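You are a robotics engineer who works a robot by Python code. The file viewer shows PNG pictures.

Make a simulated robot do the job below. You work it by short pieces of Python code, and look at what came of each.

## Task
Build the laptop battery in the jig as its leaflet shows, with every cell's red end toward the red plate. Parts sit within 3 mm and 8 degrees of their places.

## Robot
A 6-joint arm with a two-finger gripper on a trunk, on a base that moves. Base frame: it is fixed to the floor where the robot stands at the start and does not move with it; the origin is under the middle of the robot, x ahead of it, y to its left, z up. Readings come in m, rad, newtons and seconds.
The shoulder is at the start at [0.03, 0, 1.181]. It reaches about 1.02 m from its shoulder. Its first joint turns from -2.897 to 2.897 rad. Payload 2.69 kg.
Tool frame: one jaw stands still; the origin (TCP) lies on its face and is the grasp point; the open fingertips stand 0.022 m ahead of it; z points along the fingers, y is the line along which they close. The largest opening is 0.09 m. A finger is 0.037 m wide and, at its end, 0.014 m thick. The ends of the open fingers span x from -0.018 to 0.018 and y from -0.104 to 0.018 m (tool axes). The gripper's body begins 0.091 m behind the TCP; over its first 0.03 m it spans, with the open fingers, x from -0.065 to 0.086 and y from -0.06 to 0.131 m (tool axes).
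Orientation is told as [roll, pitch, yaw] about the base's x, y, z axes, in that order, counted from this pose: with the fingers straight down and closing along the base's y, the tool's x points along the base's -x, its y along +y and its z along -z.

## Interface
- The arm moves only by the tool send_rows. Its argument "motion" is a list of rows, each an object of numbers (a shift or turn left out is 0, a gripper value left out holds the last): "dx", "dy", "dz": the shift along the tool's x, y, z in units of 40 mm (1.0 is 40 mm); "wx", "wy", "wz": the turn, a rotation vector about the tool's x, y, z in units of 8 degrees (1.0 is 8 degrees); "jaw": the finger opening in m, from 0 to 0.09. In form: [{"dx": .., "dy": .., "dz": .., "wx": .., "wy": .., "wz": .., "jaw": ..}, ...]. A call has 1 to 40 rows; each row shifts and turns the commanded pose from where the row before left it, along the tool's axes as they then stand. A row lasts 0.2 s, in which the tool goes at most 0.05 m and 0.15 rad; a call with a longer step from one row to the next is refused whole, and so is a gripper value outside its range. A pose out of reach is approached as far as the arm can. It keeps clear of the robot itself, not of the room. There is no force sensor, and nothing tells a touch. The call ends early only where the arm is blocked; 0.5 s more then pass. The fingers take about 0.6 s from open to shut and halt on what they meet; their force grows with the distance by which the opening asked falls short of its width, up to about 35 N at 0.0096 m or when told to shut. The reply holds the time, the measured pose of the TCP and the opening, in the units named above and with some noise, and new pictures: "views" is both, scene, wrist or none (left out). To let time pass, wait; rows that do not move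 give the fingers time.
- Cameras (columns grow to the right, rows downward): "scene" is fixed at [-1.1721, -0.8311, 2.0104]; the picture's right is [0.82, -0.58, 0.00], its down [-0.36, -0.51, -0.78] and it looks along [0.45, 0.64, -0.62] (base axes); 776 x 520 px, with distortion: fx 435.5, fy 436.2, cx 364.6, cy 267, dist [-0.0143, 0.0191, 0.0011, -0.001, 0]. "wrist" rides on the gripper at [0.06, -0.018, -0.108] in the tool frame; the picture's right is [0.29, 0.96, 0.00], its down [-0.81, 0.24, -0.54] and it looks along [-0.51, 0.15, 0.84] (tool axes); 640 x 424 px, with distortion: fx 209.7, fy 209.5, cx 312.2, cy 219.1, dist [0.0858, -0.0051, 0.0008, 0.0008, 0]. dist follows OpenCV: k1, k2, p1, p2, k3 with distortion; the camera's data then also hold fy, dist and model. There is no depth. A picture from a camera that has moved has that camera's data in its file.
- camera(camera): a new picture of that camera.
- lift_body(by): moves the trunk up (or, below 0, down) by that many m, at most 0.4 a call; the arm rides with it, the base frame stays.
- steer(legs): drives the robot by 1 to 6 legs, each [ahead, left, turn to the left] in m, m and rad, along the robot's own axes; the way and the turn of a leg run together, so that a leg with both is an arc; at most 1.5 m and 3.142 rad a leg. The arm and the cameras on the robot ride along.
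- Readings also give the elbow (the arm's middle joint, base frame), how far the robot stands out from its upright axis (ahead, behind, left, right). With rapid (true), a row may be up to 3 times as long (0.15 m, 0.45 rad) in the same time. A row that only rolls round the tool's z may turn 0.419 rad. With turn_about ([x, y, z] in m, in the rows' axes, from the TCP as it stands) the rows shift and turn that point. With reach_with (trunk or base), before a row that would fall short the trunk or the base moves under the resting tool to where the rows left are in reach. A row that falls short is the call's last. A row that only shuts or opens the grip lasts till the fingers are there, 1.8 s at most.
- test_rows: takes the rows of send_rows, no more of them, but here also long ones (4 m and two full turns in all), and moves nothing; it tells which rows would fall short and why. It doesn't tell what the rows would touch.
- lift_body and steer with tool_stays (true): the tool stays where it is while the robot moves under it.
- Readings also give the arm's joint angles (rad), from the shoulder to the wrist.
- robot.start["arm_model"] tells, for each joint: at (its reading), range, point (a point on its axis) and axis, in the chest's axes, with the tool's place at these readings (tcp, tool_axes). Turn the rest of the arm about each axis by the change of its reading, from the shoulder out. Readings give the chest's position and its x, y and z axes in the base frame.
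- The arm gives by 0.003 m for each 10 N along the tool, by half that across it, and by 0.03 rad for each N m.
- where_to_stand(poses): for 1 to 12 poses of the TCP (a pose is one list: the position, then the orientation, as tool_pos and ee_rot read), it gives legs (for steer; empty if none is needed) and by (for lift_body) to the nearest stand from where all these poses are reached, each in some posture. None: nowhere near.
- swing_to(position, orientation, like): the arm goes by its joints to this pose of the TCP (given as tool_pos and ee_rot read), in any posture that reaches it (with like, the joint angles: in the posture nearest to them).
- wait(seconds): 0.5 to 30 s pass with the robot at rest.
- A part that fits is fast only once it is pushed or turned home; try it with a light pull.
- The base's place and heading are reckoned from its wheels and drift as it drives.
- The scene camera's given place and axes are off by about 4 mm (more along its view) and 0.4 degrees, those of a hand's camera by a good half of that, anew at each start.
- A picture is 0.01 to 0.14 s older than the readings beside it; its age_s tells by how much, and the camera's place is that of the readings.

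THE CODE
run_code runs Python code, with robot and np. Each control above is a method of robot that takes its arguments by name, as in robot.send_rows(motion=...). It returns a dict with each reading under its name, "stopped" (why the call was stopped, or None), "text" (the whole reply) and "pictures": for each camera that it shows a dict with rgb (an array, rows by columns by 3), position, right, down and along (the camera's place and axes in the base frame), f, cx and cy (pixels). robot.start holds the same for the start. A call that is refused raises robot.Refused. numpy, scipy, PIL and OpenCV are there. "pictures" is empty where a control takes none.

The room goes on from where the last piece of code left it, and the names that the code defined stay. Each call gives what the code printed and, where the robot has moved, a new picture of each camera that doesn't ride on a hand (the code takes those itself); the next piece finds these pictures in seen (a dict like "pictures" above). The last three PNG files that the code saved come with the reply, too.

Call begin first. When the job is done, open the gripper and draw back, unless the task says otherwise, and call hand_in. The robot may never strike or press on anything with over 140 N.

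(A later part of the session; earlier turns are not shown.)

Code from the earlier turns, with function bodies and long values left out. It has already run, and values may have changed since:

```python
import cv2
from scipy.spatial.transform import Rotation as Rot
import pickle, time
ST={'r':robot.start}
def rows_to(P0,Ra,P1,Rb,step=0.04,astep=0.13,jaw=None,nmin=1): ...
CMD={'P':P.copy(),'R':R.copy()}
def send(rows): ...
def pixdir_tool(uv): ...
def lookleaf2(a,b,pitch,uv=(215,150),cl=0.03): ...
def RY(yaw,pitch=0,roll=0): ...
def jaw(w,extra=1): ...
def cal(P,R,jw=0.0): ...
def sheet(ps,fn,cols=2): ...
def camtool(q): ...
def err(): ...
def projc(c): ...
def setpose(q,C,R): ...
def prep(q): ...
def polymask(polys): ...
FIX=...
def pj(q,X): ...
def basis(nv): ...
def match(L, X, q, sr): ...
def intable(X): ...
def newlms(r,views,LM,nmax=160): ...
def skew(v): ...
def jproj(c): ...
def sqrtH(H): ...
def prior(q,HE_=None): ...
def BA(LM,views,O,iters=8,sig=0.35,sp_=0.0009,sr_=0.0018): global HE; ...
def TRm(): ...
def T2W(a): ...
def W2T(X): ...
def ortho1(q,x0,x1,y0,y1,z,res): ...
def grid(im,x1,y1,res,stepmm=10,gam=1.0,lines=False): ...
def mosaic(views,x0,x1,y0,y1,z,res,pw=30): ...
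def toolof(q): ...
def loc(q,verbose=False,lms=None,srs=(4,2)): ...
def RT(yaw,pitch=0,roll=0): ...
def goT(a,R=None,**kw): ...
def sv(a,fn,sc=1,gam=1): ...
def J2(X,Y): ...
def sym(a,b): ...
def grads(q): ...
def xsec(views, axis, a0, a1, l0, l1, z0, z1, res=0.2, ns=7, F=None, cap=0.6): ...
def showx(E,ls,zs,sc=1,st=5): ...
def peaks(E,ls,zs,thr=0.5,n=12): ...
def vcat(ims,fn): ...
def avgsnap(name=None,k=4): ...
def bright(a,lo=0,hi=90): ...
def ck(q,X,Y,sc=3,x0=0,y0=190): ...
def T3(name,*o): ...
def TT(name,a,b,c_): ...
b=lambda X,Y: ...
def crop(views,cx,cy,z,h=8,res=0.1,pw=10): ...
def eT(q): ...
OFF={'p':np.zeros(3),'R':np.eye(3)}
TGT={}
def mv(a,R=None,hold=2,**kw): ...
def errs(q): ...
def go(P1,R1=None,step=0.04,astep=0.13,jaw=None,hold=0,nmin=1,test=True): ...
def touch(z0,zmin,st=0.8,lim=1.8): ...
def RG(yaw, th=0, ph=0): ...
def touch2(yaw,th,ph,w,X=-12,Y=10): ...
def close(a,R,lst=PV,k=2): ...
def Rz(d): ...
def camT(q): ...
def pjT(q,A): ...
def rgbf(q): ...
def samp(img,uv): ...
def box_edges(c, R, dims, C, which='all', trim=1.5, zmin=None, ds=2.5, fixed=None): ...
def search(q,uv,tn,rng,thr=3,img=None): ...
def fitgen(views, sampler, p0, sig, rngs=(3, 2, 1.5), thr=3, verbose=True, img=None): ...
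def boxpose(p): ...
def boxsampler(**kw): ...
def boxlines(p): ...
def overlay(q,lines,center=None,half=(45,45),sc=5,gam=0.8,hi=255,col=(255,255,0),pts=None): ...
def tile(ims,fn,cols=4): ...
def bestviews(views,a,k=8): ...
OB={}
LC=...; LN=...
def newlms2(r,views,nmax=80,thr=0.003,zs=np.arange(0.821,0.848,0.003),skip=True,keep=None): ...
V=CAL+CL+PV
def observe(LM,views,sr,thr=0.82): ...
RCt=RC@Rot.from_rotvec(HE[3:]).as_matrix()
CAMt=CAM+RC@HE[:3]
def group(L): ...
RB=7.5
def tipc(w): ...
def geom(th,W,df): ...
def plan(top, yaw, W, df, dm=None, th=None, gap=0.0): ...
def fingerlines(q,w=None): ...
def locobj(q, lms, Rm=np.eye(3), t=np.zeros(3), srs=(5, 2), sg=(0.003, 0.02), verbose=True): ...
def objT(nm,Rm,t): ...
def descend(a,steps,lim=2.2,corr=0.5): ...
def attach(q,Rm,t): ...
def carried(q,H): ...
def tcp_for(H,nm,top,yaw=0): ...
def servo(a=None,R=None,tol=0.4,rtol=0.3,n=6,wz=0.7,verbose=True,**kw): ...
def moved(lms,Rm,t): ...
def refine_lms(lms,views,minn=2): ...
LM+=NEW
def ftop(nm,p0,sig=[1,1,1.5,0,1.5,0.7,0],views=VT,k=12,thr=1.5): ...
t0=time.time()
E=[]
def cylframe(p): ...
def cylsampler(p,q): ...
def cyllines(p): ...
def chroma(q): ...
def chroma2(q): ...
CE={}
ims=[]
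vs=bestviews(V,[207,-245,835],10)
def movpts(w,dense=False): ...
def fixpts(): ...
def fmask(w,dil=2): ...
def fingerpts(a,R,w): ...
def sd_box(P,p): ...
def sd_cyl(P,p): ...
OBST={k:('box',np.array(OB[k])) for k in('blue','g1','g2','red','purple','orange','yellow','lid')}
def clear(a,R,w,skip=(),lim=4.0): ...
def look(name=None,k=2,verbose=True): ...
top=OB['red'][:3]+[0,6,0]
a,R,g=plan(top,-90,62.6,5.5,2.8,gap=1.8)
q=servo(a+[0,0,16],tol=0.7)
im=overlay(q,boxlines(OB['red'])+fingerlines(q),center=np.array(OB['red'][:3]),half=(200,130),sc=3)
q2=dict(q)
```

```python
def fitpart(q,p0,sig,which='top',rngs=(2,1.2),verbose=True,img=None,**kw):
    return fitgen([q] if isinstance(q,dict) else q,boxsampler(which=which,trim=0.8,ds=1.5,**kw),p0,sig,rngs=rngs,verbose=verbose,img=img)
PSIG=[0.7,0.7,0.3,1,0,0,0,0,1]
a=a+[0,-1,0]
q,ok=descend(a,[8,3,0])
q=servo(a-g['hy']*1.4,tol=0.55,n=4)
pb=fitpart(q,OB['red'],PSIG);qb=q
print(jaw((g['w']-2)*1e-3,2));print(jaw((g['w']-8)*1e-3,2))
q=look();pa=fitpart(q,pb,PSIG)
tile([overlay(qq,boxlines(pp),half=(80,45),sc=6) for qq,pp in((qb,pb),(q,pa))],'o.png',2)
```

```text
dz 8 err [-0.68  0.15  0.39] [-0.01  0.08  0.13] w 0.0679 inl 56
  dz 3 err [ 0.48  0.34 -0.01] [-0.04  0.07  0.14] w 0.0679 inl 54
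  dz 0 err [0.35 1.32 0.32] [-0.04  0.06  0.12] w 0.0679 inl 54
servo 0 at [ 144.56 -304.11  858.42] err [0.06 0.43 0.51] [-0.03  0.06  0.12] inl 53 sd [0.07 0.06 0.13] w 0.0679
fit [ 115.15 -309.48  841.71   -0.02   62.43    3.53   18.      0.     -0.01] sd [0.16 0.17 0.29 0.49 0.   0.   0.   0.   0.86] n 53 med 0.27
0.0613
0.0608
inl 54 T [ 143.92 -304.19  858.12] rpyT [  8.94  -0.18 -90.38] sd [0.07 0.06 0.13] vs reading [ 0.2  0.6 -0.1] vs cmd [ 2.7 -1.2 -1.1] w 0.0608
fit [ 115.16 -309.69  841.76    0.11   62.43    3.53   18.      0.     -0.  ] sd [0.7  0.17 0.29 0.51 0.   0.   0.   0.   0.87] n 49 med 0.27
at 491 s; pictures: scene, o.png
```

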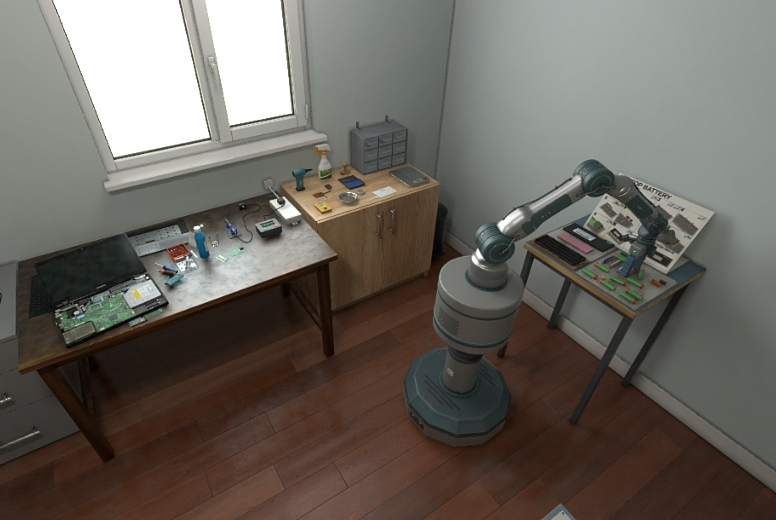

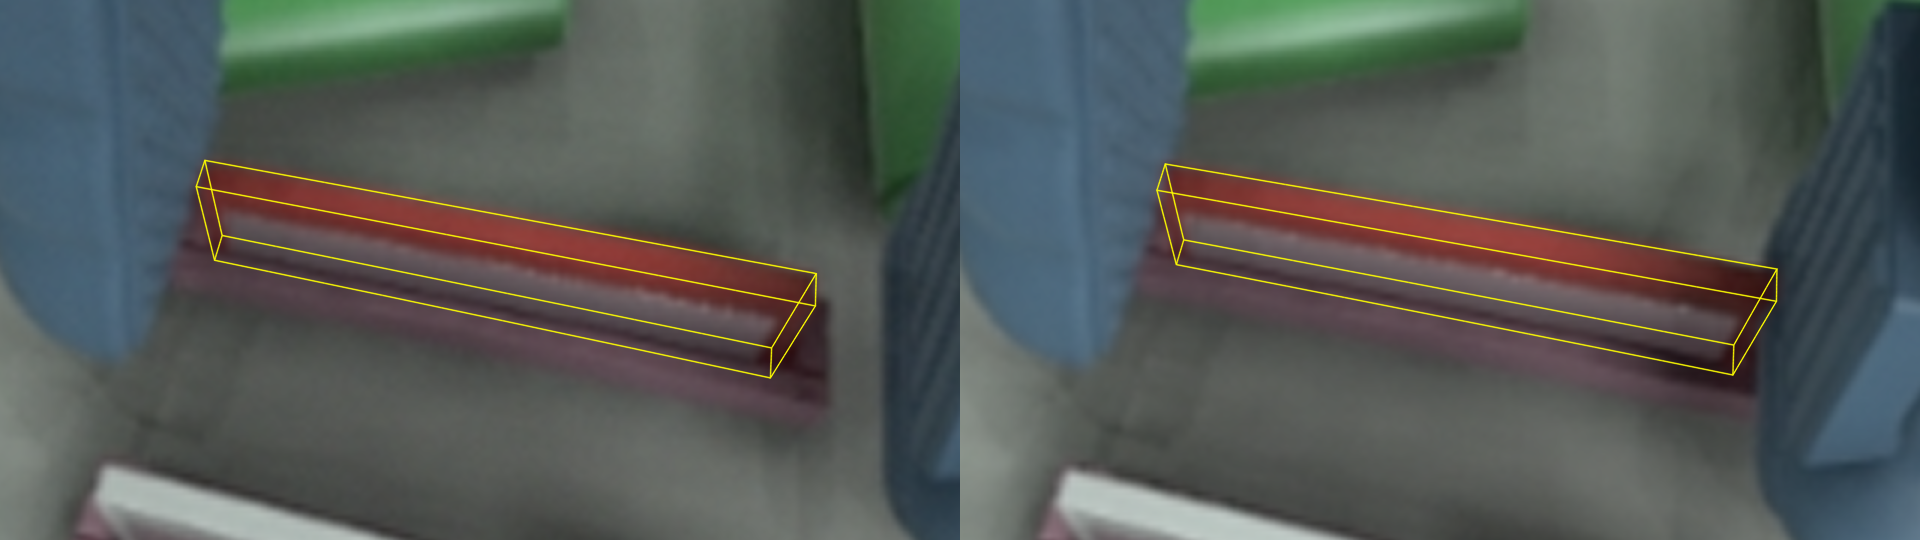

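```python
def p2H(q,p):
    c_,Rb,d=boxpose(p);Rt=TRm().T@q['R'];return dict(t=Rt.T@(np.array(p[:3])-W2T(q['P'])),R=Rt.T@Rb,d=np.array(p[4:7]))
def mkp(top,Rb,d):
    e=Rot.from_matrix(Rb).as_euler('xyz',degrees=True);return np.r_[top,e[2],d,e[0],e[1]]
def H2p(q,H):
    Rt=TRm().T@q['R'];return mkp(W2T(q['P'])+Rt@H['t'],Rt@H['R'],H['d'])
def bottom(p):
    c_,R,d=boxpose(p);return c_-R[:,2]*d[2]/2
def tcp_box(H,top,yaw):
    Rt=Rz(yaw)@H['R'].T;return np.array(top)-Rt@H['t'],TRm()@Rt
pa[6]=18.6;H=p2H(q,pa);print(H['t'])
a1=TGT['a'].copy()
mv(a1+[0,0,8],step=0.003);mv(a1+[0,0,30],step=0.008)
mv([60,-250,890]);q=look(k=3)
pe=H2p(q,H);print(pe.round(2))
pf=fitpart(q,pe,[0.7,0.5,0.2,1,0,0,0,3,1],which='all');print(bottom(pe),bottom(pf))
tile([overlay(q,[],center=pe[:3],half=(80,45),sc=6),overlay(q,boxlines(pf),center=pe[:3],half=(80,45),sc=6)],'o.png',2)
```

```text
[ -5.6393 -30.9246  11.7146]
inl 79 T [  58.75 -250.17  889.84] rpyT [  8.89  -0.18 -90.39] sd [0.08 0.09 0.21] vs reading [ 0.2 -0.2  0.5] vs cmd [ 2.  -1.7 -1.5] w 0.0608
[  29.97 -255.67  873.5     0.1    62.43    3.53   18.6     0.      0.04]
fit [  29.97 -255.85  873.44    0.1    62.43    3.53   18.6    -0.94   -0.2 ] sd [0.3  0.11 0.18 0.4  0.   0.   0.   0.24 0.74] n 81 med 0.45
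[  29.9537 -255.6685  854.9024] [  30.0397 -256.1565  854.8451]
at 494 s; pictures: scene, o.png
```

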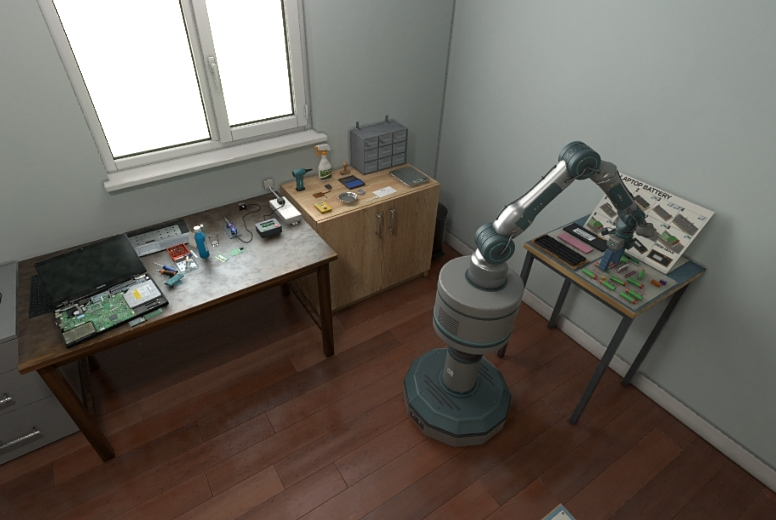

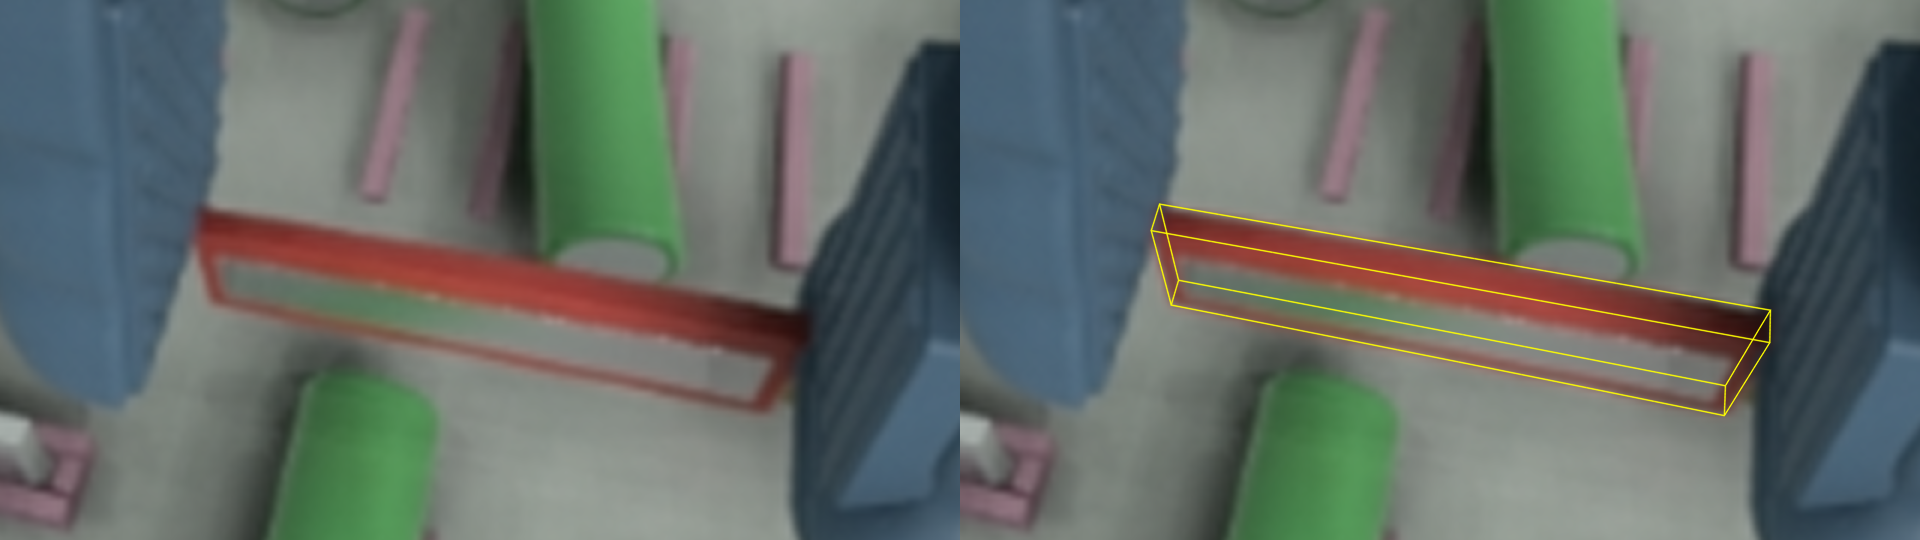

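```python
pm=(pe+pf)/2;H=p2H(q,pm)
LM=[L for L in LM if not(L['g']=='part' and sd_box(W2T(L['X'])[None],OB['red'])[0]<3)]
def perr(q,H,tb,yaw):
    p_=H2p(q,H);return bottom(p_)-tb,np.array([p_[7],p_[8],(p_[3]-yaw+180)%360-180])
def align(H,tb,yaw,tol,rtol=0.3,n=14,verbose=True,first=True):
    # bring the held part's bottom centre to tb
    a,R=tcp_box(H,np.array(tb)+[0,0,H['d'][2]],yaw)
    if first: mv(a,R,step=0.006)
    for i in range(n):
        q=look(None,1,False);e,er=errs(q);eb,erb=perr(q,H,tb,yaw)
        if verbose: print('   ',i,eb.round(2),er.round(2),q['nin'])
        if (np.abs(eb)<tol).all() and np.abs(er).max()<rtol: return q,True
        if i==n-1: break
        gn=np.where(np.abs(e)>1.2,0.85,0.5)
        OFF['p']=OFF['p']-TRm()@(gn*e)*1e-3
        if np.abs(er).max()>0.6*rtol: OFF['R']=Rot.from_rotvec(-0.6*TRm()@np.radians(er)).as_matrix()@OFF['R']
        P1=T2W(a)+OFF['p'];R1=OFF['R']@R;up=np.array([0,0,0.002])
        send(rows_to(CMD['P'],CMD['R'],P1+up,R1)+rows_to(P1+up,R1,P1,R1)+[{'dx':0.0}]*2);CMD['P'],CMD['R']=P1,R1;TGT['a'],TGT['R']=a,R
    return q,False
FL=829.5
SL=dict(red=[-21.6,-144.55],blue=[-21.6,65.4],g1=[-21.6,-4.55],g2=[-21.6,-74.55])
tb=np.array(SL['red']+[FL]);a,R=tcp_box(H,tb+[0,0,18.6],0);print(clear(a+[0,0,2],R,61,skip=('red',)))
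mv(a+[0,0,30],R);servo(a+[0,0,20],R,tol=0.9,n=3)
q,ok=align(H,tb+[0,0,12],0,[0.35,0.2,0.6]);print(ok)
pe=H2p(q,H)
tile([overlay(q,[],center=pe[:3],half=(80,45),sc=6,hi=160),overlay(q,boxlines(pe),center=pe[:3],half=(80,45),sc=6,hi=160)],'o.png',2)
```

```text
[('moving', 'front', 1.0), ('moving', 'right', 1.0), ('moving', 'lip2', 1.0)]
servo 1 at [   7.18 -138.43  885.02] err [-0.03  0.71  0.55] [-0.1  -0.26  0.03] inl 333 sd [0.02 0.03 0.07] w 0.0608
    0 [0.2  2.4  0.14] [-0.11 -0.23  0.05] 293
    1 [0.39 0.6  0.26] [0.18 0.25 0.06] 286
    2 [ 0.1  -0.46 -0.2 ] [-0.03 -0.11 -0.47] 275
    3 [ 0.    0.64 -0.21] [ 0.   -0.04  0.05] 290
    4 [ 0.46  0.5  -0.36] [-0.   -0.06  0.04] 289
    5 [ 0.75  0.48 -0.28] [ 0.   -0.05  0.04] 280
    6 [ 0.05 -0.27 -0.  ] [-0.   -0.03  0.04] 282
    7 [-0.02  1.13 -0.41] [-0.01 -0.04  0.05] 289
    8 [0.01 1.08 1.4 ] [-0.01 -0.06  0.03] 294
    9 [-0.59 -0.16 -0.14] [ 0.   -0.05  0.03] 290
    10 [-0.12 -0.28 -0.28] [-0.   -0.06  0.03] 284
    11 [ 0.12 -0.4   0.03] [-0.   -0.07  0.04] 284
    12 [0.96 0.54 0.42] [-0.   -0.06  0.04] 284
    13 [-0.21  0.11 -1.02] [-0.   -0.05  0.04] 279
False
at 510 s; pictures: scene, o.png
```

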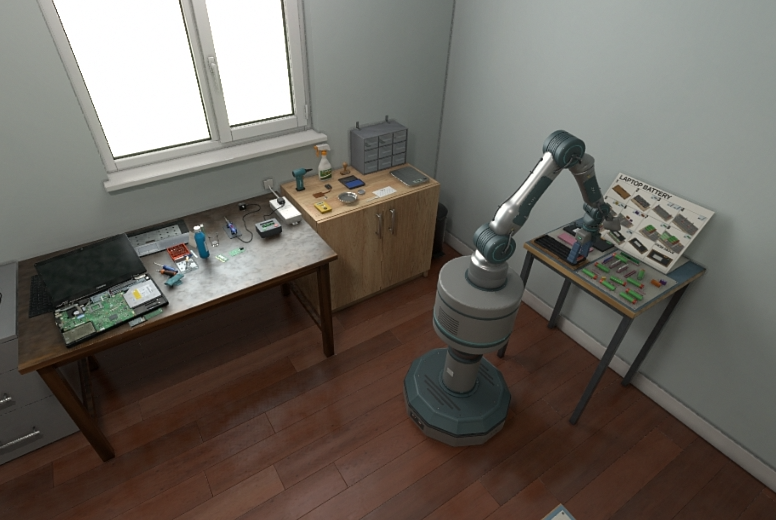

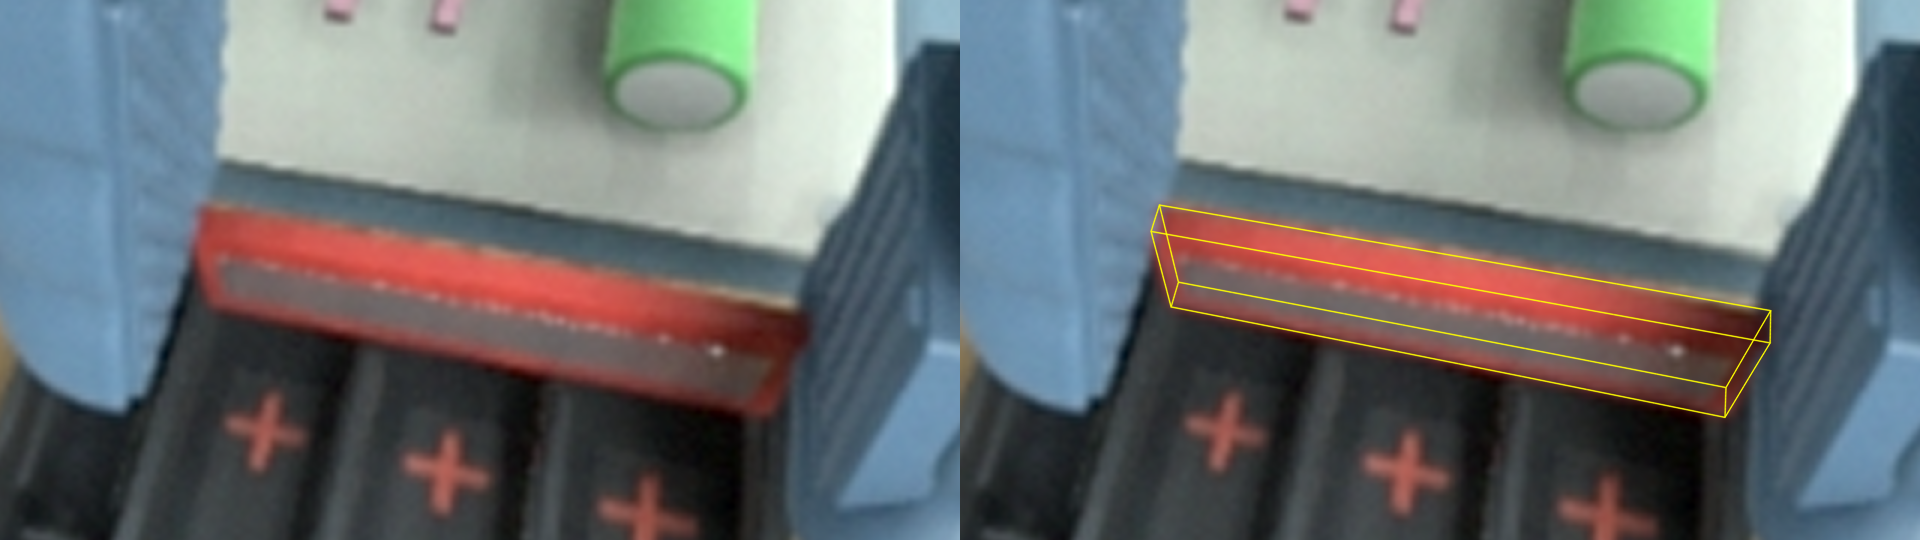

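```python
def push(dz,H,tb,yaw,lat=(0,0),step=0.02):
    mv(TGT['a']+[lat[0],lat[1],-dz],step=step);q=look(None,1,False);e,er=errs(q);eb,erb=perr(q,H,tb,yaw)
    print('push',dz,'bottom vs seat',eb.round(2),'tool err',e.round(2),er.round(2),'w',q['jaw']);return q,e,eb
def recheck(q,H,sig=[0.7,0.5,0.5,1,0,0,0,3,1],which='all',**kw):
    pe=H2p(q,H);pf=fitpart(q,pe,sig,which=which,verbose=False,**kw);print('  in-hand change',(pf-pe)[[0,1,2,3,7,8]].round(2));return pf
q,e,eb=push(4,H,tb,0);pf=recheck(q,H)
tile([overlay(q,[],center=pf[:3],half=(80,45),sc=6,hi=160),overlay(q,boxlines(H2p(q,H)),center=pf[:3],half=(80,45),sc=6,hi=160)],'o.png',2)
```

```text
push 4 bottom vs seat [ 0.1  -0.23  6.99] tool err [ 0.04 -0.19 -0.97] [-0.   -0.08  0.09] w 0.0608
  in-hand change [-0.08  0.45  0.5  -0.11 -1.03  0.44]
at 511 s; pictures: scene, o.png
```

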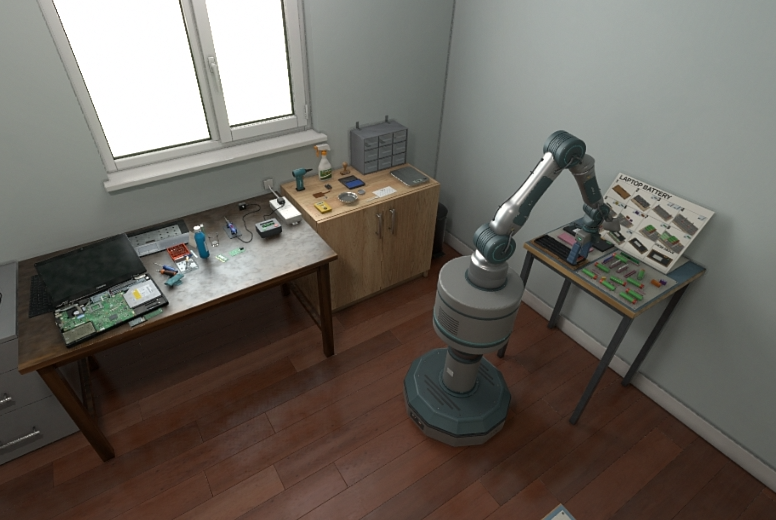

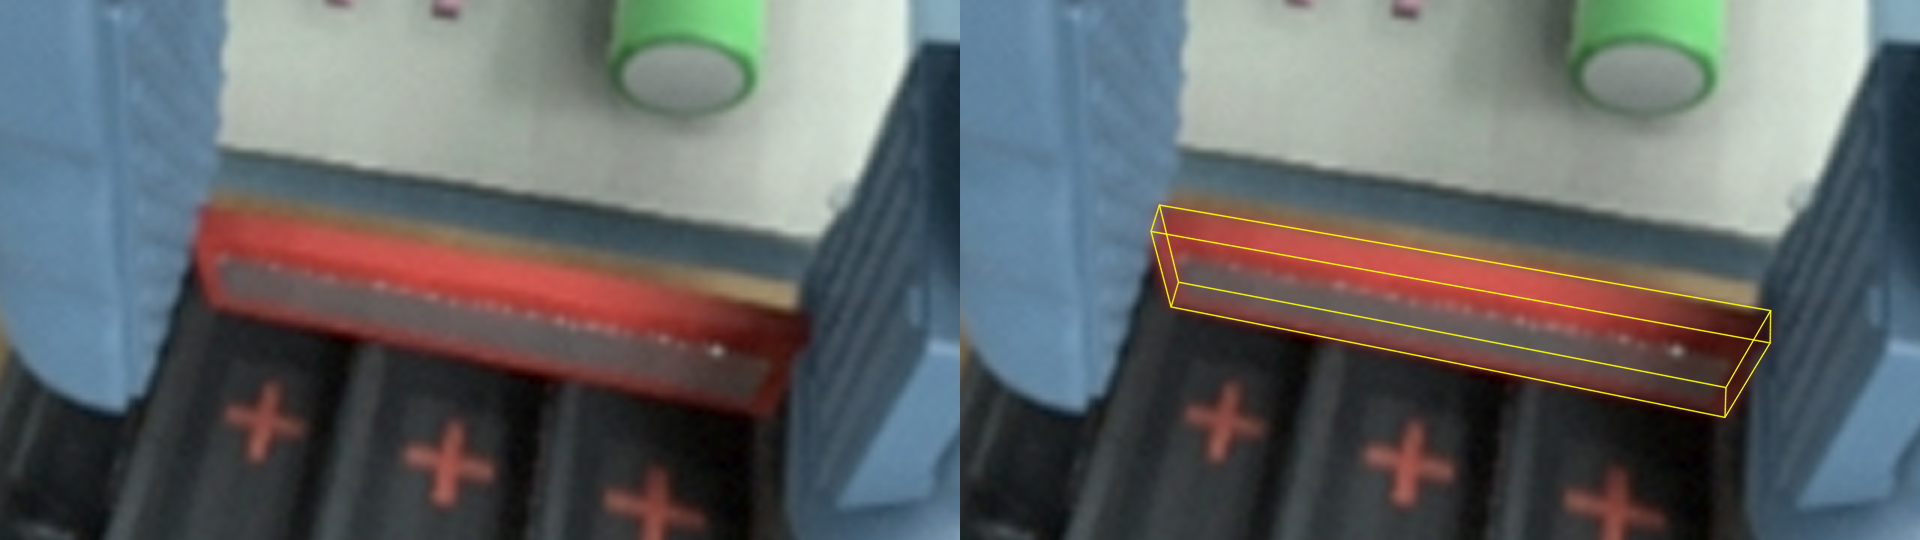

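```python
q,e,eb=push(2.5,H,tb,0,step=0.002)
q,e,eb=push(min(2.6,eb[2]-1.8),H,tb,0,step=0.002)
def release(w,hy,back=1.5,up=14):
    jaw(w*1e-3,2);a_=TGT['a'].copy()
    mv(a_+hy*back+[0,0,1.0],step=0.002,hold=0);mv(a_+hy*back+[0,0,up],step=0.005)
release(66,g['hy'])
q=look(k=3)
p0=np.r_[SL['red'],848.1,0,62.5,3.55,18.6,0,0]
pf=fitpart(q,p0,[1,0.4,2,1,0,0,0,0,2])
tile([overlay(q,[],center=pf[:3],half=(80,45),sc=6,hi=160),overlay(q,boxlines(p0),center=pf[:3],half=(80,45),sc=6,hi=160)],'o.png',2)
```

```text
push 2.5 bottom vs seat [ 1.02 -0.23  4.08] tool err [ 0.94 -0.14 -1.36] [ 0.05 -0.1   0.23] w 0.0608
push 2.283019063636016 bottom vs seat [ 0.39 -0.97  2.31] tool err [ 0.34 -0.95 -0.87] [ 0.05 -0.08  0.11] w 0.0608
inl 295 T [   8.25 -140.77  880.39] rpyT [  8.83   0.38 -90.38] sd [0.02 0.02 0.07] vs reading [ 0.4 -0.6  0.4] vs cmd [ 1.5 -2.1 -1.5] w 0.0657
fit [ -21.77 -144.89  848.61   -0.02   62.5     3.55   18.6     0.      0.49] sd [0.2  0.19 0.39 0.67 0.   0.   0.   0.   1.4 ] n 57 med 0.25
at 515 s; pictures: scene, o.png
```

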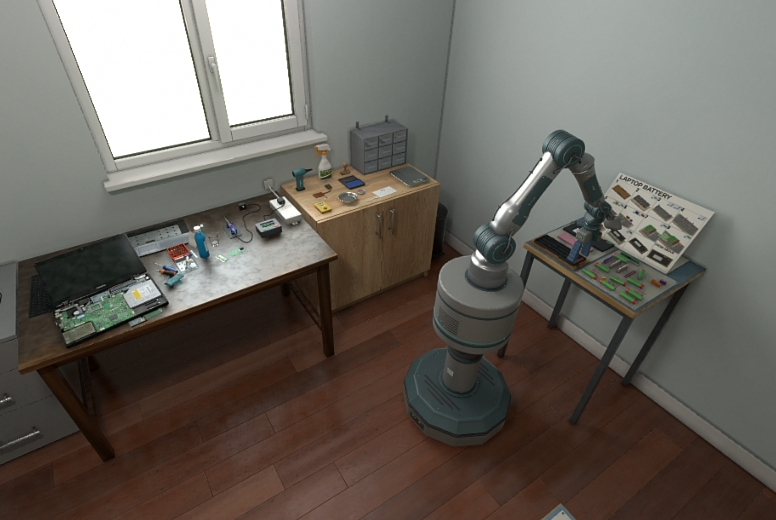

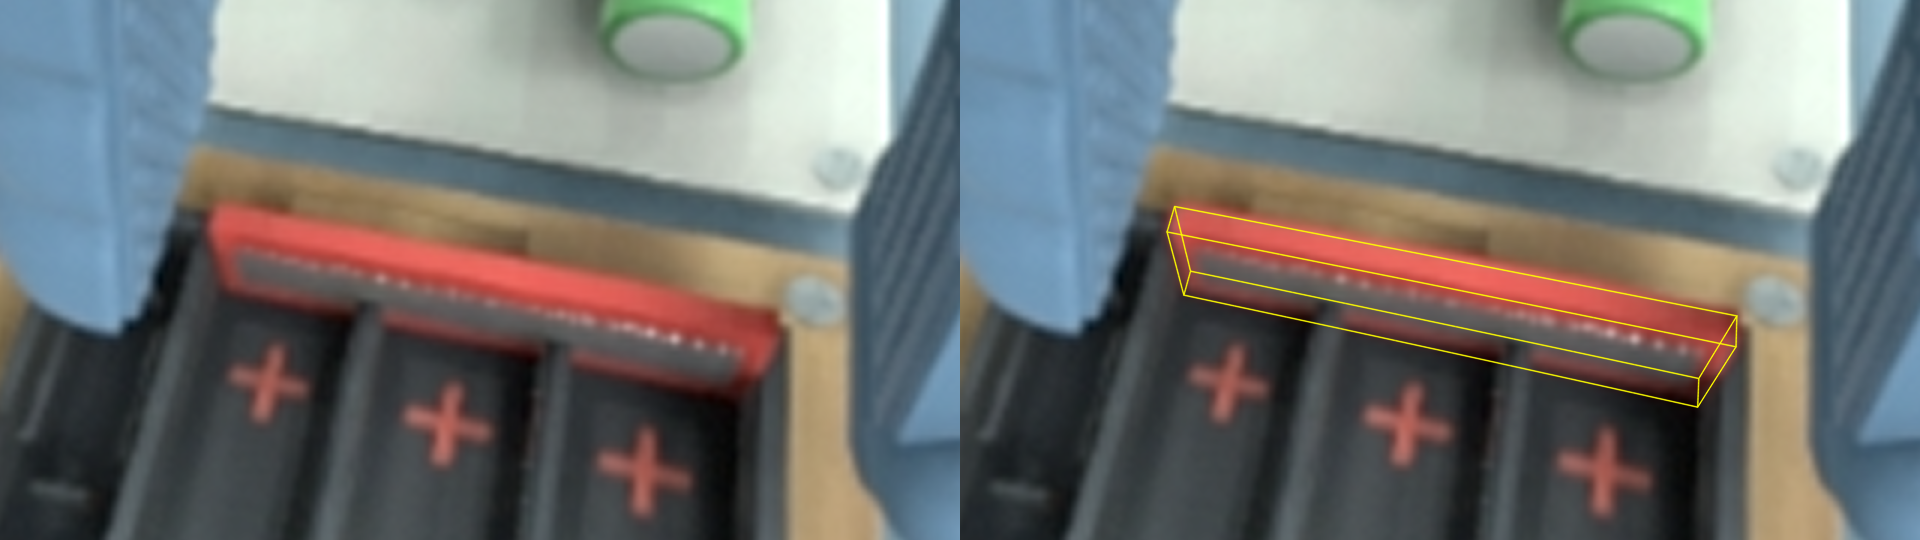

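```python
OBST['red']=('box',p0.copy())
def drop_lms(nm,p_=None,m=3):
    global LM
    ty,pp=OBST[nm] if p_ is None else p_
    f=sd_box if ty=='box' else sd_cyl
    A=W2T(np.array([L['X'] for L in LM]));d=f(A,np.array(pp));LM=[L for L,x in zip(LM,d) if not(x<m and L['g']=='part')]
def safe_z(z=893):
    a_=TGT['a']
    if a_[2]<z: mv([a_[0],a_[1],z],hold=0)
def pick_box(nm,yaw,W,df,dm,side=0,H_=None,open_=6,sq=8,sig=PSIG,th=None,dogrip=True):
    p_=np.array(OB[nm],float)
    if len(p_)==7: p_=np.r_[p_,0,0]
    if H_: p_[6]=H_
    top=p_[:3]+Rz(yaw)@[side,0,0]
    a,R,g=plan(top,yaw,W,df,dm,th=th,gap=1.8);g['w']-=1.0;wo=min(90,g['w']+1+open_)
    print(a,g,clear(a,R,wo));drop_lms(nm)
    safe_z();mv([a[0],a[1],893],R,hold=0);jaw(wo*1e-3)
    servo(a+[0,0,16],tol=0.8,n=4)
    q,ok=descend(a,[7,0]);assert ok
    q=servo(a-g['hy']*1.4,tol=0.6,n=4)
    pb=fitpart(q,p_,sig);qb=q
    jaw((g['w']-2)*1e-3,2);print('grip',jaw((g['w']-sq)*1e-3,2))
    q=look();pa=fitpart(q,pb,sig);H=p2H(q,pa)
    a1=TGT['a'].copy();mv(a1+[0,0,8],step=0.003,hold=0);mv(a1+[0,0,32],step=0.008)
    q2=look(k=3);pe=H2p(q2,H);pf=recheck(q2,H,[0.7,0.5,0.2,1,0,0,0,3,1]);print('  bottom change',bottom(pf)-bottom(pe))
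    tile([overlay(qq,L_,center=pp[:3],half=(80,45),sc=5) for qq,pp,L_ in((qb,pb,boxlines(pb)),(q,pa,boxlines(pa)),(q2,pe,[]),(q2,pe,boxlines(pe)))],'o.png',2)
    return H,g,q2,pe,pf
H,g,q,pe,pf=pick_box('blue',-90,62.6,5.5,2.8,H_=18.6)
```

```text
[ 145.8747 -201.4723  857.7773] {'w': 61.2, 'th': 8.7, 'dm': np.float64(2.8), 'hy': array([1., 0., 0.])} [('fixed', 'blue', 1.9), ('fixed', 'H', 3.6)]
servo 1 at [ 145.55 -202.01  873.28] err [-0.32 -0.54 -0.49] [-0.05 -0.18  0.16] inl 65 sd [0.07 0.08 0.11] w 0.0679
  dz 7 err [-0.6   0.88  1.22] [-0.05 -0.17  0.14] w 0.0679 inl 60
  dz 0 err [-0.21  1.6   0.56] [-0.06 -0.15  0.11] w 0.0679 inl 50
servo 3 at [ 144.41 -201.01  857.77] err [-0.07  0.46 -0.01] [-0.34  0.28  0.11] inl 46 sd [0.09 0.1  0.1 ] w 0.0679
fit [ 114.59 -201.46  841.59   -0.03   62.36    3.39   18.6     0.     -0.03] sd [0.18 0.16 0.29 0.48 0.   0.   0.   0.   0.87] n 51 med 0.37
grip 0.0609
inl 45 T [ 144.43 -200.8   857.13] rpyT [  8.31  -0.23 -89.9 ] sd [0.09 0.1  0.11] vs reading [ 0.5 -0.9 -0.2] vs cmd [ 2.  -0.9 -2.6] w 0.0609
fit [ 114.59 -201.09  841.58   -0.08   62.36    3.39   18.6     0.     -0.08] sd [0.7  0.16 0.29 0.49 0.   0.   0.   0.   0.89] n 43 med 0.39
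inl 70 T [ 144.19 -200.73  890.91] rpyT [  8.3   -0.2  -89.87] sd [0.08 0.09 0.1 ] vs reading [0.2 0.7 0.4] vs cmd [ 1.8 -0.8 -0.9] w 0.0609
  in-hand change [ 0.68 -0.2  -0.01  0.37  0.6  -0.56]
  bottom change [ 0.858   0.0005 -0.0056]
at 529 s; pictures: scene, o.png
```

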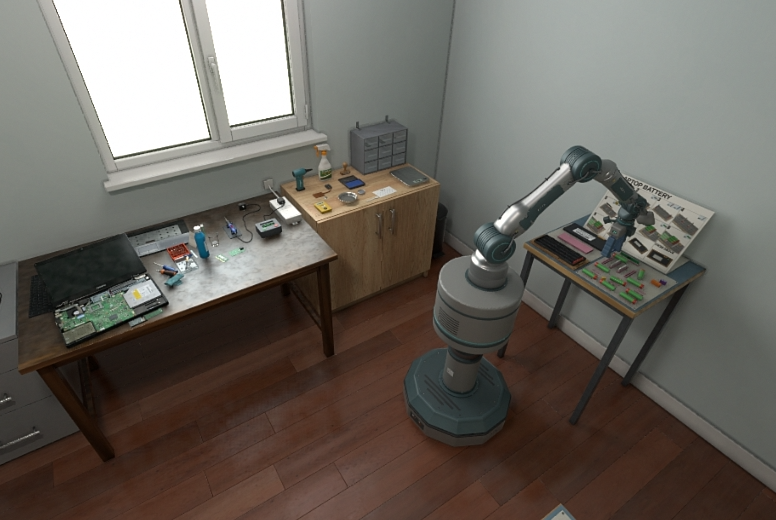

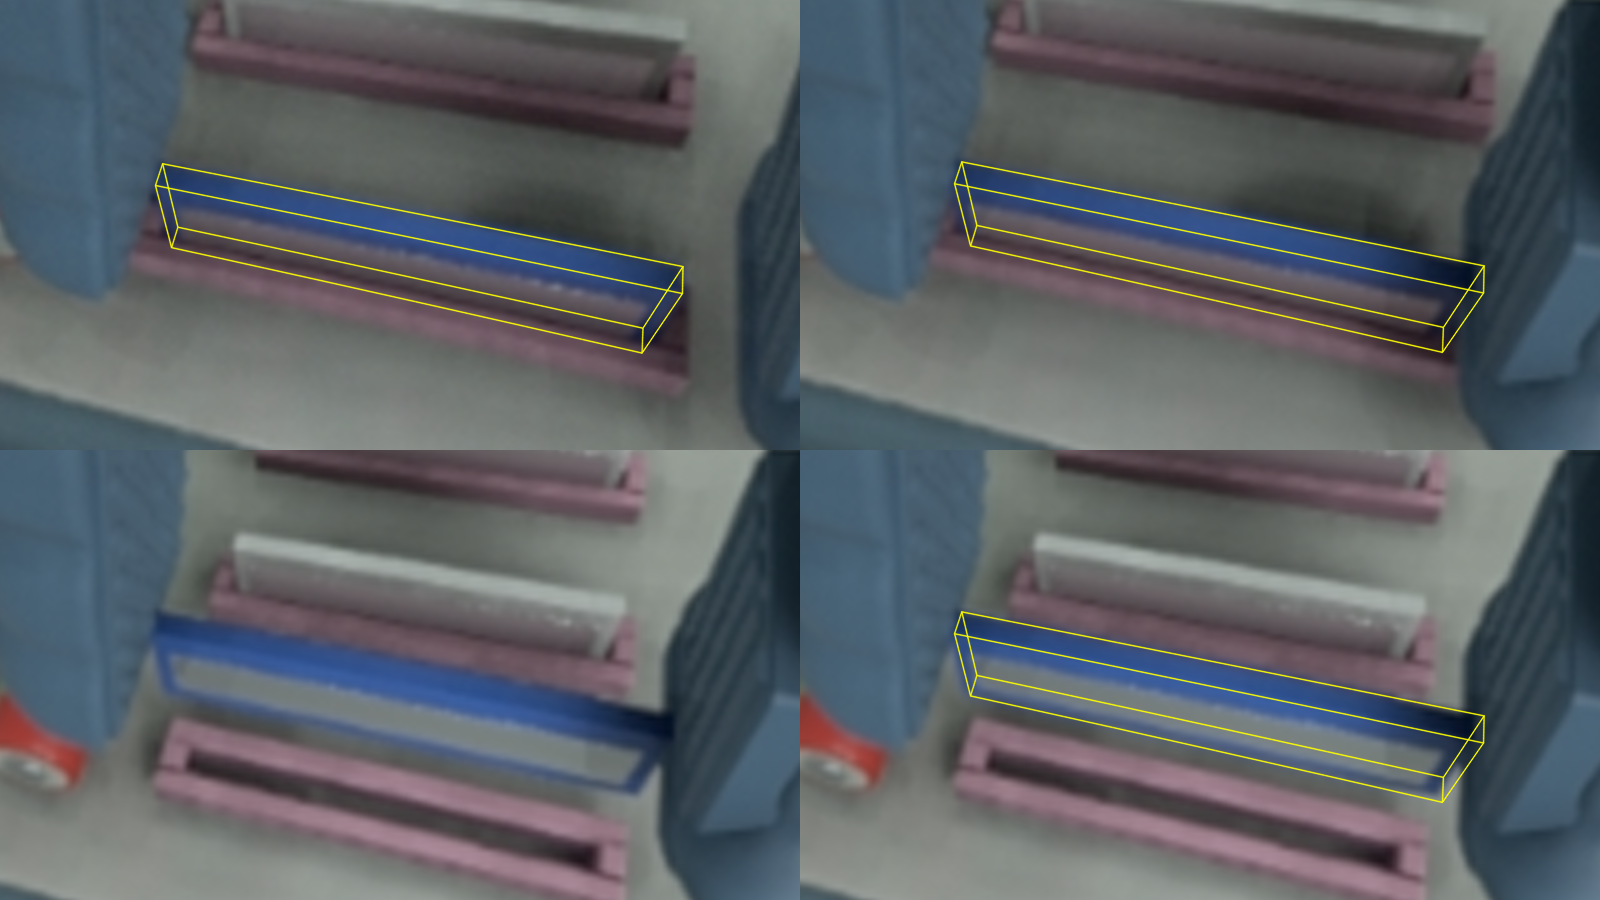

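```python
def edge_y(H,W,ax=0):
    return max((H['t']+s_*W/2*H['R'][:,ax])[1] for s_ in(-1,1))
print(edge_y(p2H(q,pe),62.6),edge_y(p2H(q,pf),62.6))
def snapH(H,W,ax=0,y0=0.0):
    H=dict(H);d=H['R'][:,ax]*np.sign(H['R'][1,ax]);H['t']=H['t']+d*(y0-edge_y(H,W,ax))/d[1];return H
H=snapH(p2H(q,(pe+pf)/2),62.6)
def approach(nm,H,yaw,hover,tol,n=16):
    tb=np.array(SL[nm]+[FL]);a,R=tcp_box(H,tb+[0,0,H['d'][2]],yaw)
    safe_z();mv([a[0],a[1],max(893,a[2]+34)],R,hold=0);servo(a+[0,0,hover+8],R,tol=0.9,n=3,step=0.008)
    q,ok=align(H,tb+[0,0,hover],yaw,tol,n=n);print('aligned',ok);return q,ok,tb
def show2(q,H,hi=160,half=(80,45),sc=6):
    p_=H2p(q,H);tile([overlay(q,[],center=p_[:3],half=half,sc=sc,hi=hi),overlay(q,boxlines(p_),center=p_[:3],half=half,sc=sc,hi=hi)],'o.png',2)
q,ok,tb=approach('blue',H,0,11.7,[0.4,0.25,0.9])
if ok: q,e,eb=push(5,H,tb,0);recheck(q,H)
show2(q,H)
```

```text
-0.8038702024287971 -0.09260843395028573
servo 1 at [  7.85  66.31 883.99] err [0.3  0.49 0.83] [-0.15  0.08  0.08] inl 270 sd [0.05 0.07 0.08] w 0.0609
    0 [-0.21  1.02  1.38] [-0.15  0.1   0.08] 267
    1 [-0.46 -0.2  -0.4 ] [-0.14  0.08  0.07] 264
    2 [0.69 0.42 0.42] [-0.15  0.1   0.09] 265
    3 [ 0.25 -0.21 -0.57] [-0.14  0.08  0.08] 262
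aligned True
push 5 bottom vs seat [ 0.44 -0.54  6.03] tool err [ 0.48 -0.43 -0.7 ] [-0.13  0.06  0.07] w 0.0609
  in-hand change [ 0.28  0.08  0.3   0.29 -4.11 -0.3 ]
at 539 s; pictures: scene, o.png
```

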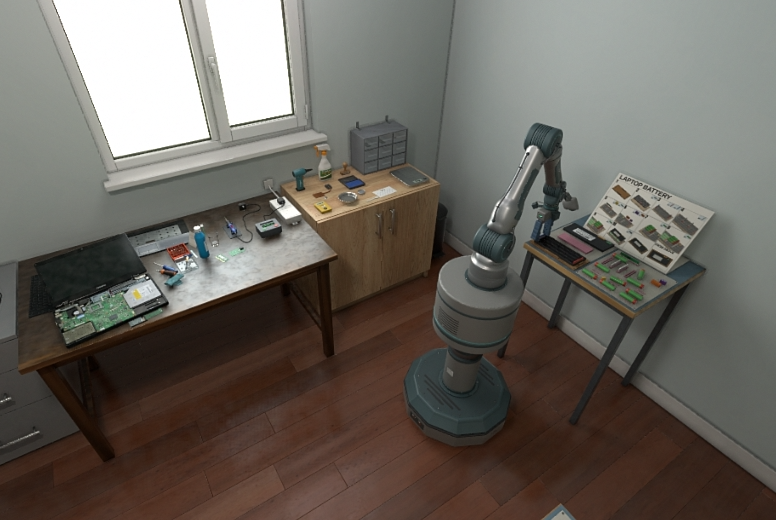

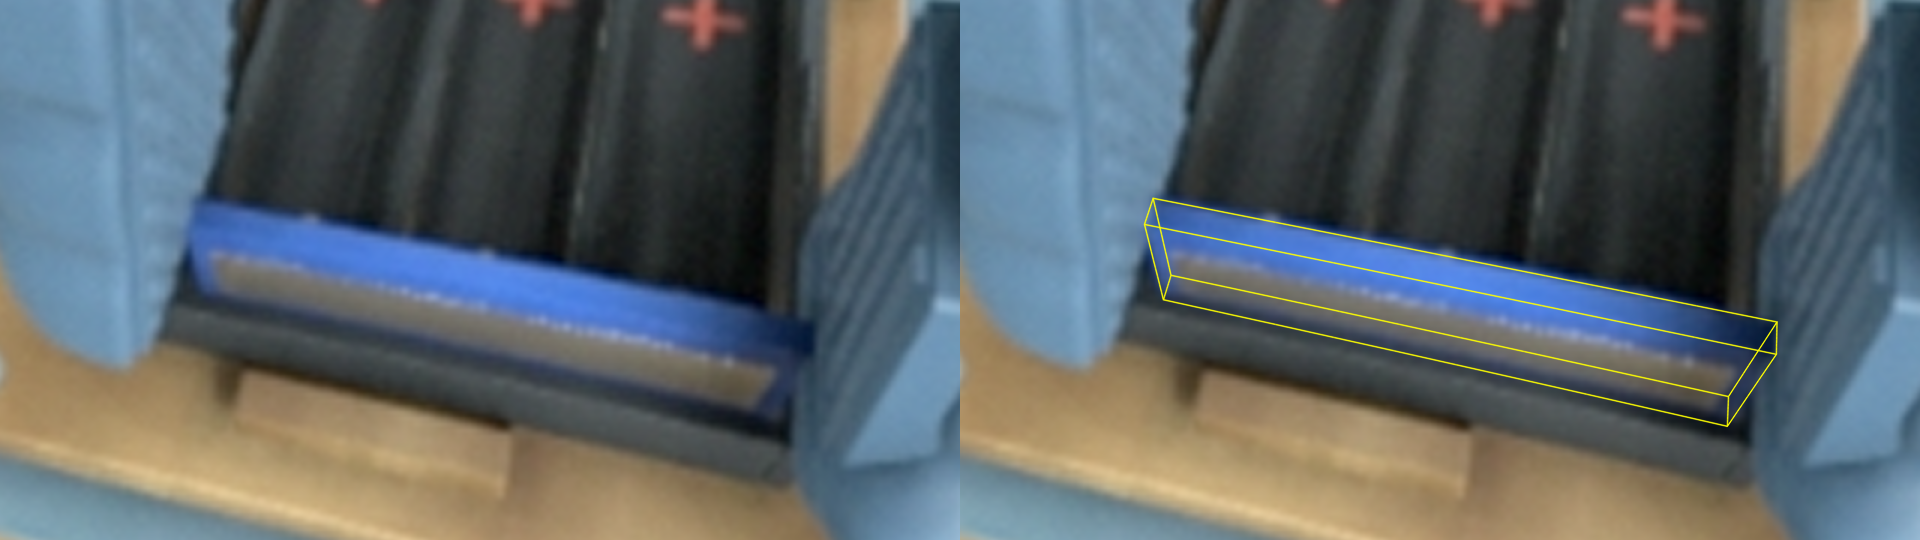

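```python
q,e,eb=push(min(4,eb[2]-2.0),H,tb,0,step=0.002)
release(66,g['hy'])
q=look(k=3)
p0=np.r_[SL['blue'],848.1,0,62.5,3.55,18.6,0,0];OBST['blue']=('box',p0.copy())
pf=fitpart(q,p0,[1,0.4,2,1,0,0,0,0,2]);ims=[overlay(q,[],center=pf[:3],half=(80,45),sc=5,hi=160)]
def press(xy,ztop,yaw=-90,over=3.5):
    # press with the flat end of the fixed finger
    R=RT(yaw);a=np.r_[xy,ztop+22]-Rz(yaw)@[0,5.8,0]
    mv([TGT['a'][0],TGT['a'][1],max(TGT['a'][2],a[2]+18)],hold=0);mv(a+[0,0,18],R,hold=0)
    if ST['r']['width']>0.002: jaw(0)
    servo(a+[0,0,6],tol=0.8,n=3,verbose=False)
    for dz in [0,-over/2,-over]:
        mv(a+[0,0,dz],step=0.003);q=look(None,1,False);print('  press',dz,'tip z %.2f'%(W2T(q['P'])[2]-22),errs(q)[0].round(1),errs(q)[1].round(2))
    mv(a+[0,0,14],step=0.006);return q
q=press(SL['blue'],848.1);ims.append(overlay(q,[],center=pf[:3],half=(80,45),sc=5,hi=160))
q=press(SL['red'],848.1)
tile(ims,'o.png',2)
```

```text
push 4 bottom vs seat [ 0.23 -0.3   1.9 ] tool err [ 0.29 -0.17 -0.86] [-0.13  0.1   0.09] w 0.0609
inl 273 T [  9.    64.65 879.45] rpyT [  7.8   -0.72 -89.94] sd [0.05 0.07 0.08] vs reading [-0.  -0.5 -0.5] vs cmd [ 0.8 -1.5 -2.2] w 0.0657
fit [-21.93  65.01 848.51   0.22  62.5    3.55  18.6    0.     0.15] sd [0.2  0.18 0.37 0.67 0.   0.   0.   0.   1.43] n 56 med 0.57
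  press 0 tip z 848.79 [-0.8 -0.   0.7] [-0.12 -0.05  0.2 ]
  press -1.75 tip z 848.48 [-0.7 -0.2  2.1] [-0.08 -0.09  0.22]
  press -3.5 tip z 848.35 [-0.2  0.3  3.8] [-0.13 -0.03  0.17]
  press 0 tip z 848.61 [1.5 0.4 0.5] [-0.16 -0.14  0.12]
  press -1.75 tip z 848.45 [1.4 0.8 2.1] [-0.17 -0.21  0.13]
  press -3.5 tip z 848.27 [1.4 1.1 3.7] [-0.2  -0.25  0.11]
at 557 s; pictures: scene, o.png
```

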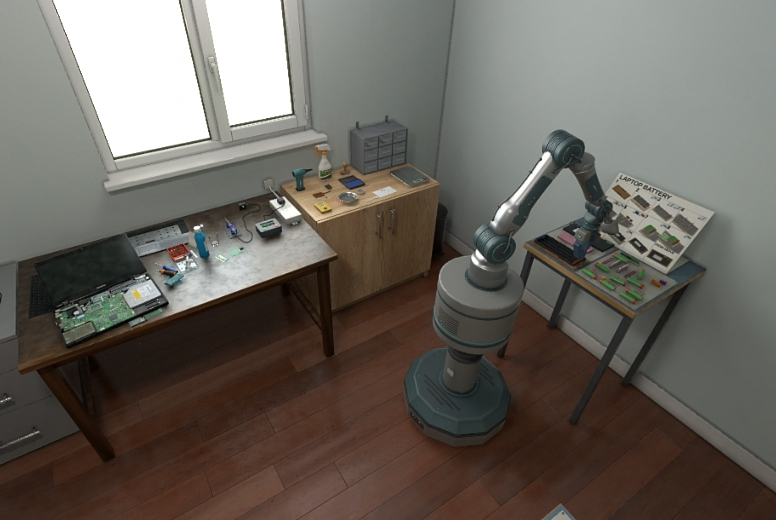

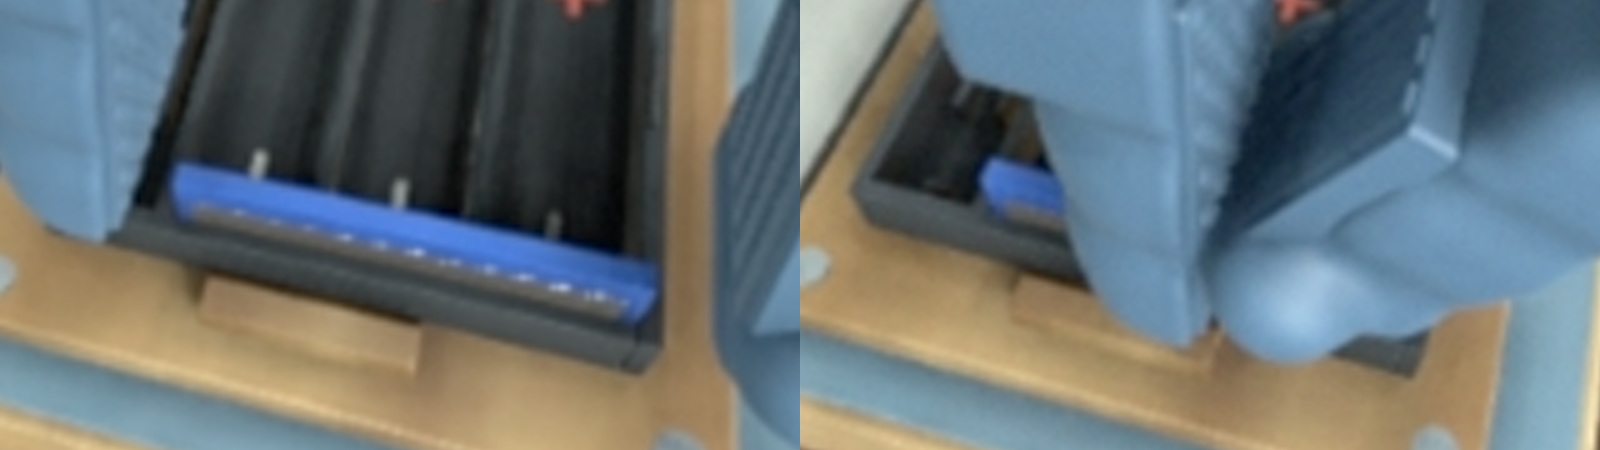

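```python
FL=829.85
for k in('red','blue'): OBST[k][1][2]=848.5
H,g,q,pe,pf=pick_box('g1',-90,62.6,5.5,2.8,H_=18.6)
print(edge_y(p2H(q,pe),62.6),edge_y(p2H(q,pf),62.6))
```

```text
[ 145.7965 -237.5221  857.8125] {'w': 61.2, 'th': 8.7, 'dm': np.float64(2.8), 'hy': array([1., 0., 0.])} [('fixed', 'g1', 1.8), ('fixed', 'H', 3.8)]
servo 1 at [ 145.95 -237.28  873.57] err [ 0.16  0.25 -0.25] [-0.03 -0.19 -0.04] inl 50 sd [0.12 0.1  0.16] w 0.068
  dz 7 err [0.93 0.52 1.26] [-0.05 -0.12 -0.13] w 0.068 inl 55
  dz 0 err [-0.01 -0.59  1.3 ] [-0.03 -0.15 -0.12] w 0.068 inl 47
servo 0 at [ 144.01 -237.17  858.27] err [-0.38  0.35  0.46] [-0.01 -0.19 -0.08] inl 45 sd [0.13 0.11 0.16] w 0.068
fit [ 114.76 -237.13  841.64    0.28   62.53    3.69   18.6     0.      0.26] sd [0.16 0.15 0.29 0.47 0.   0.   0.   0.   0.88] n 53 med 0.44
grip 0.0604
inl 42 T [ 143.37 -237.25  858.3 ] rpyT [  8.71   0.09 -90.08] sd [0.14 0.12 0.19] vs reading [ 0.7  0.1 -0.7] vs cmd [ 0.8 -0.9 -3.1] w 0.0604
fit [ 114.77 -237.09  841.72    0.01   62.53    3.69   18.6     0.      0.2 ] sd [0.7  0.15 0.29 0.47 0.   0.   0.   0.   0.89] n 49 med 0.51
inl 51 T [ 144.64 -238.01  890.64] rpyT [  8.79   0.11 -90.03] sd [0.11 0.11 0.16] vs reading [ 0.4  0.3 -0.4] vs cmd [ 2.  -1.6 -2.8] w 0.0604
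  in-hand change [-0.06 -0.41 -0.03  0.03 -0.31 -0.03]
  bottom change [-0.0459 -0.515  -0.0308]
0.13269742365416093 0.07582529168396945
at 569 s; pictures: scene, o.png
```

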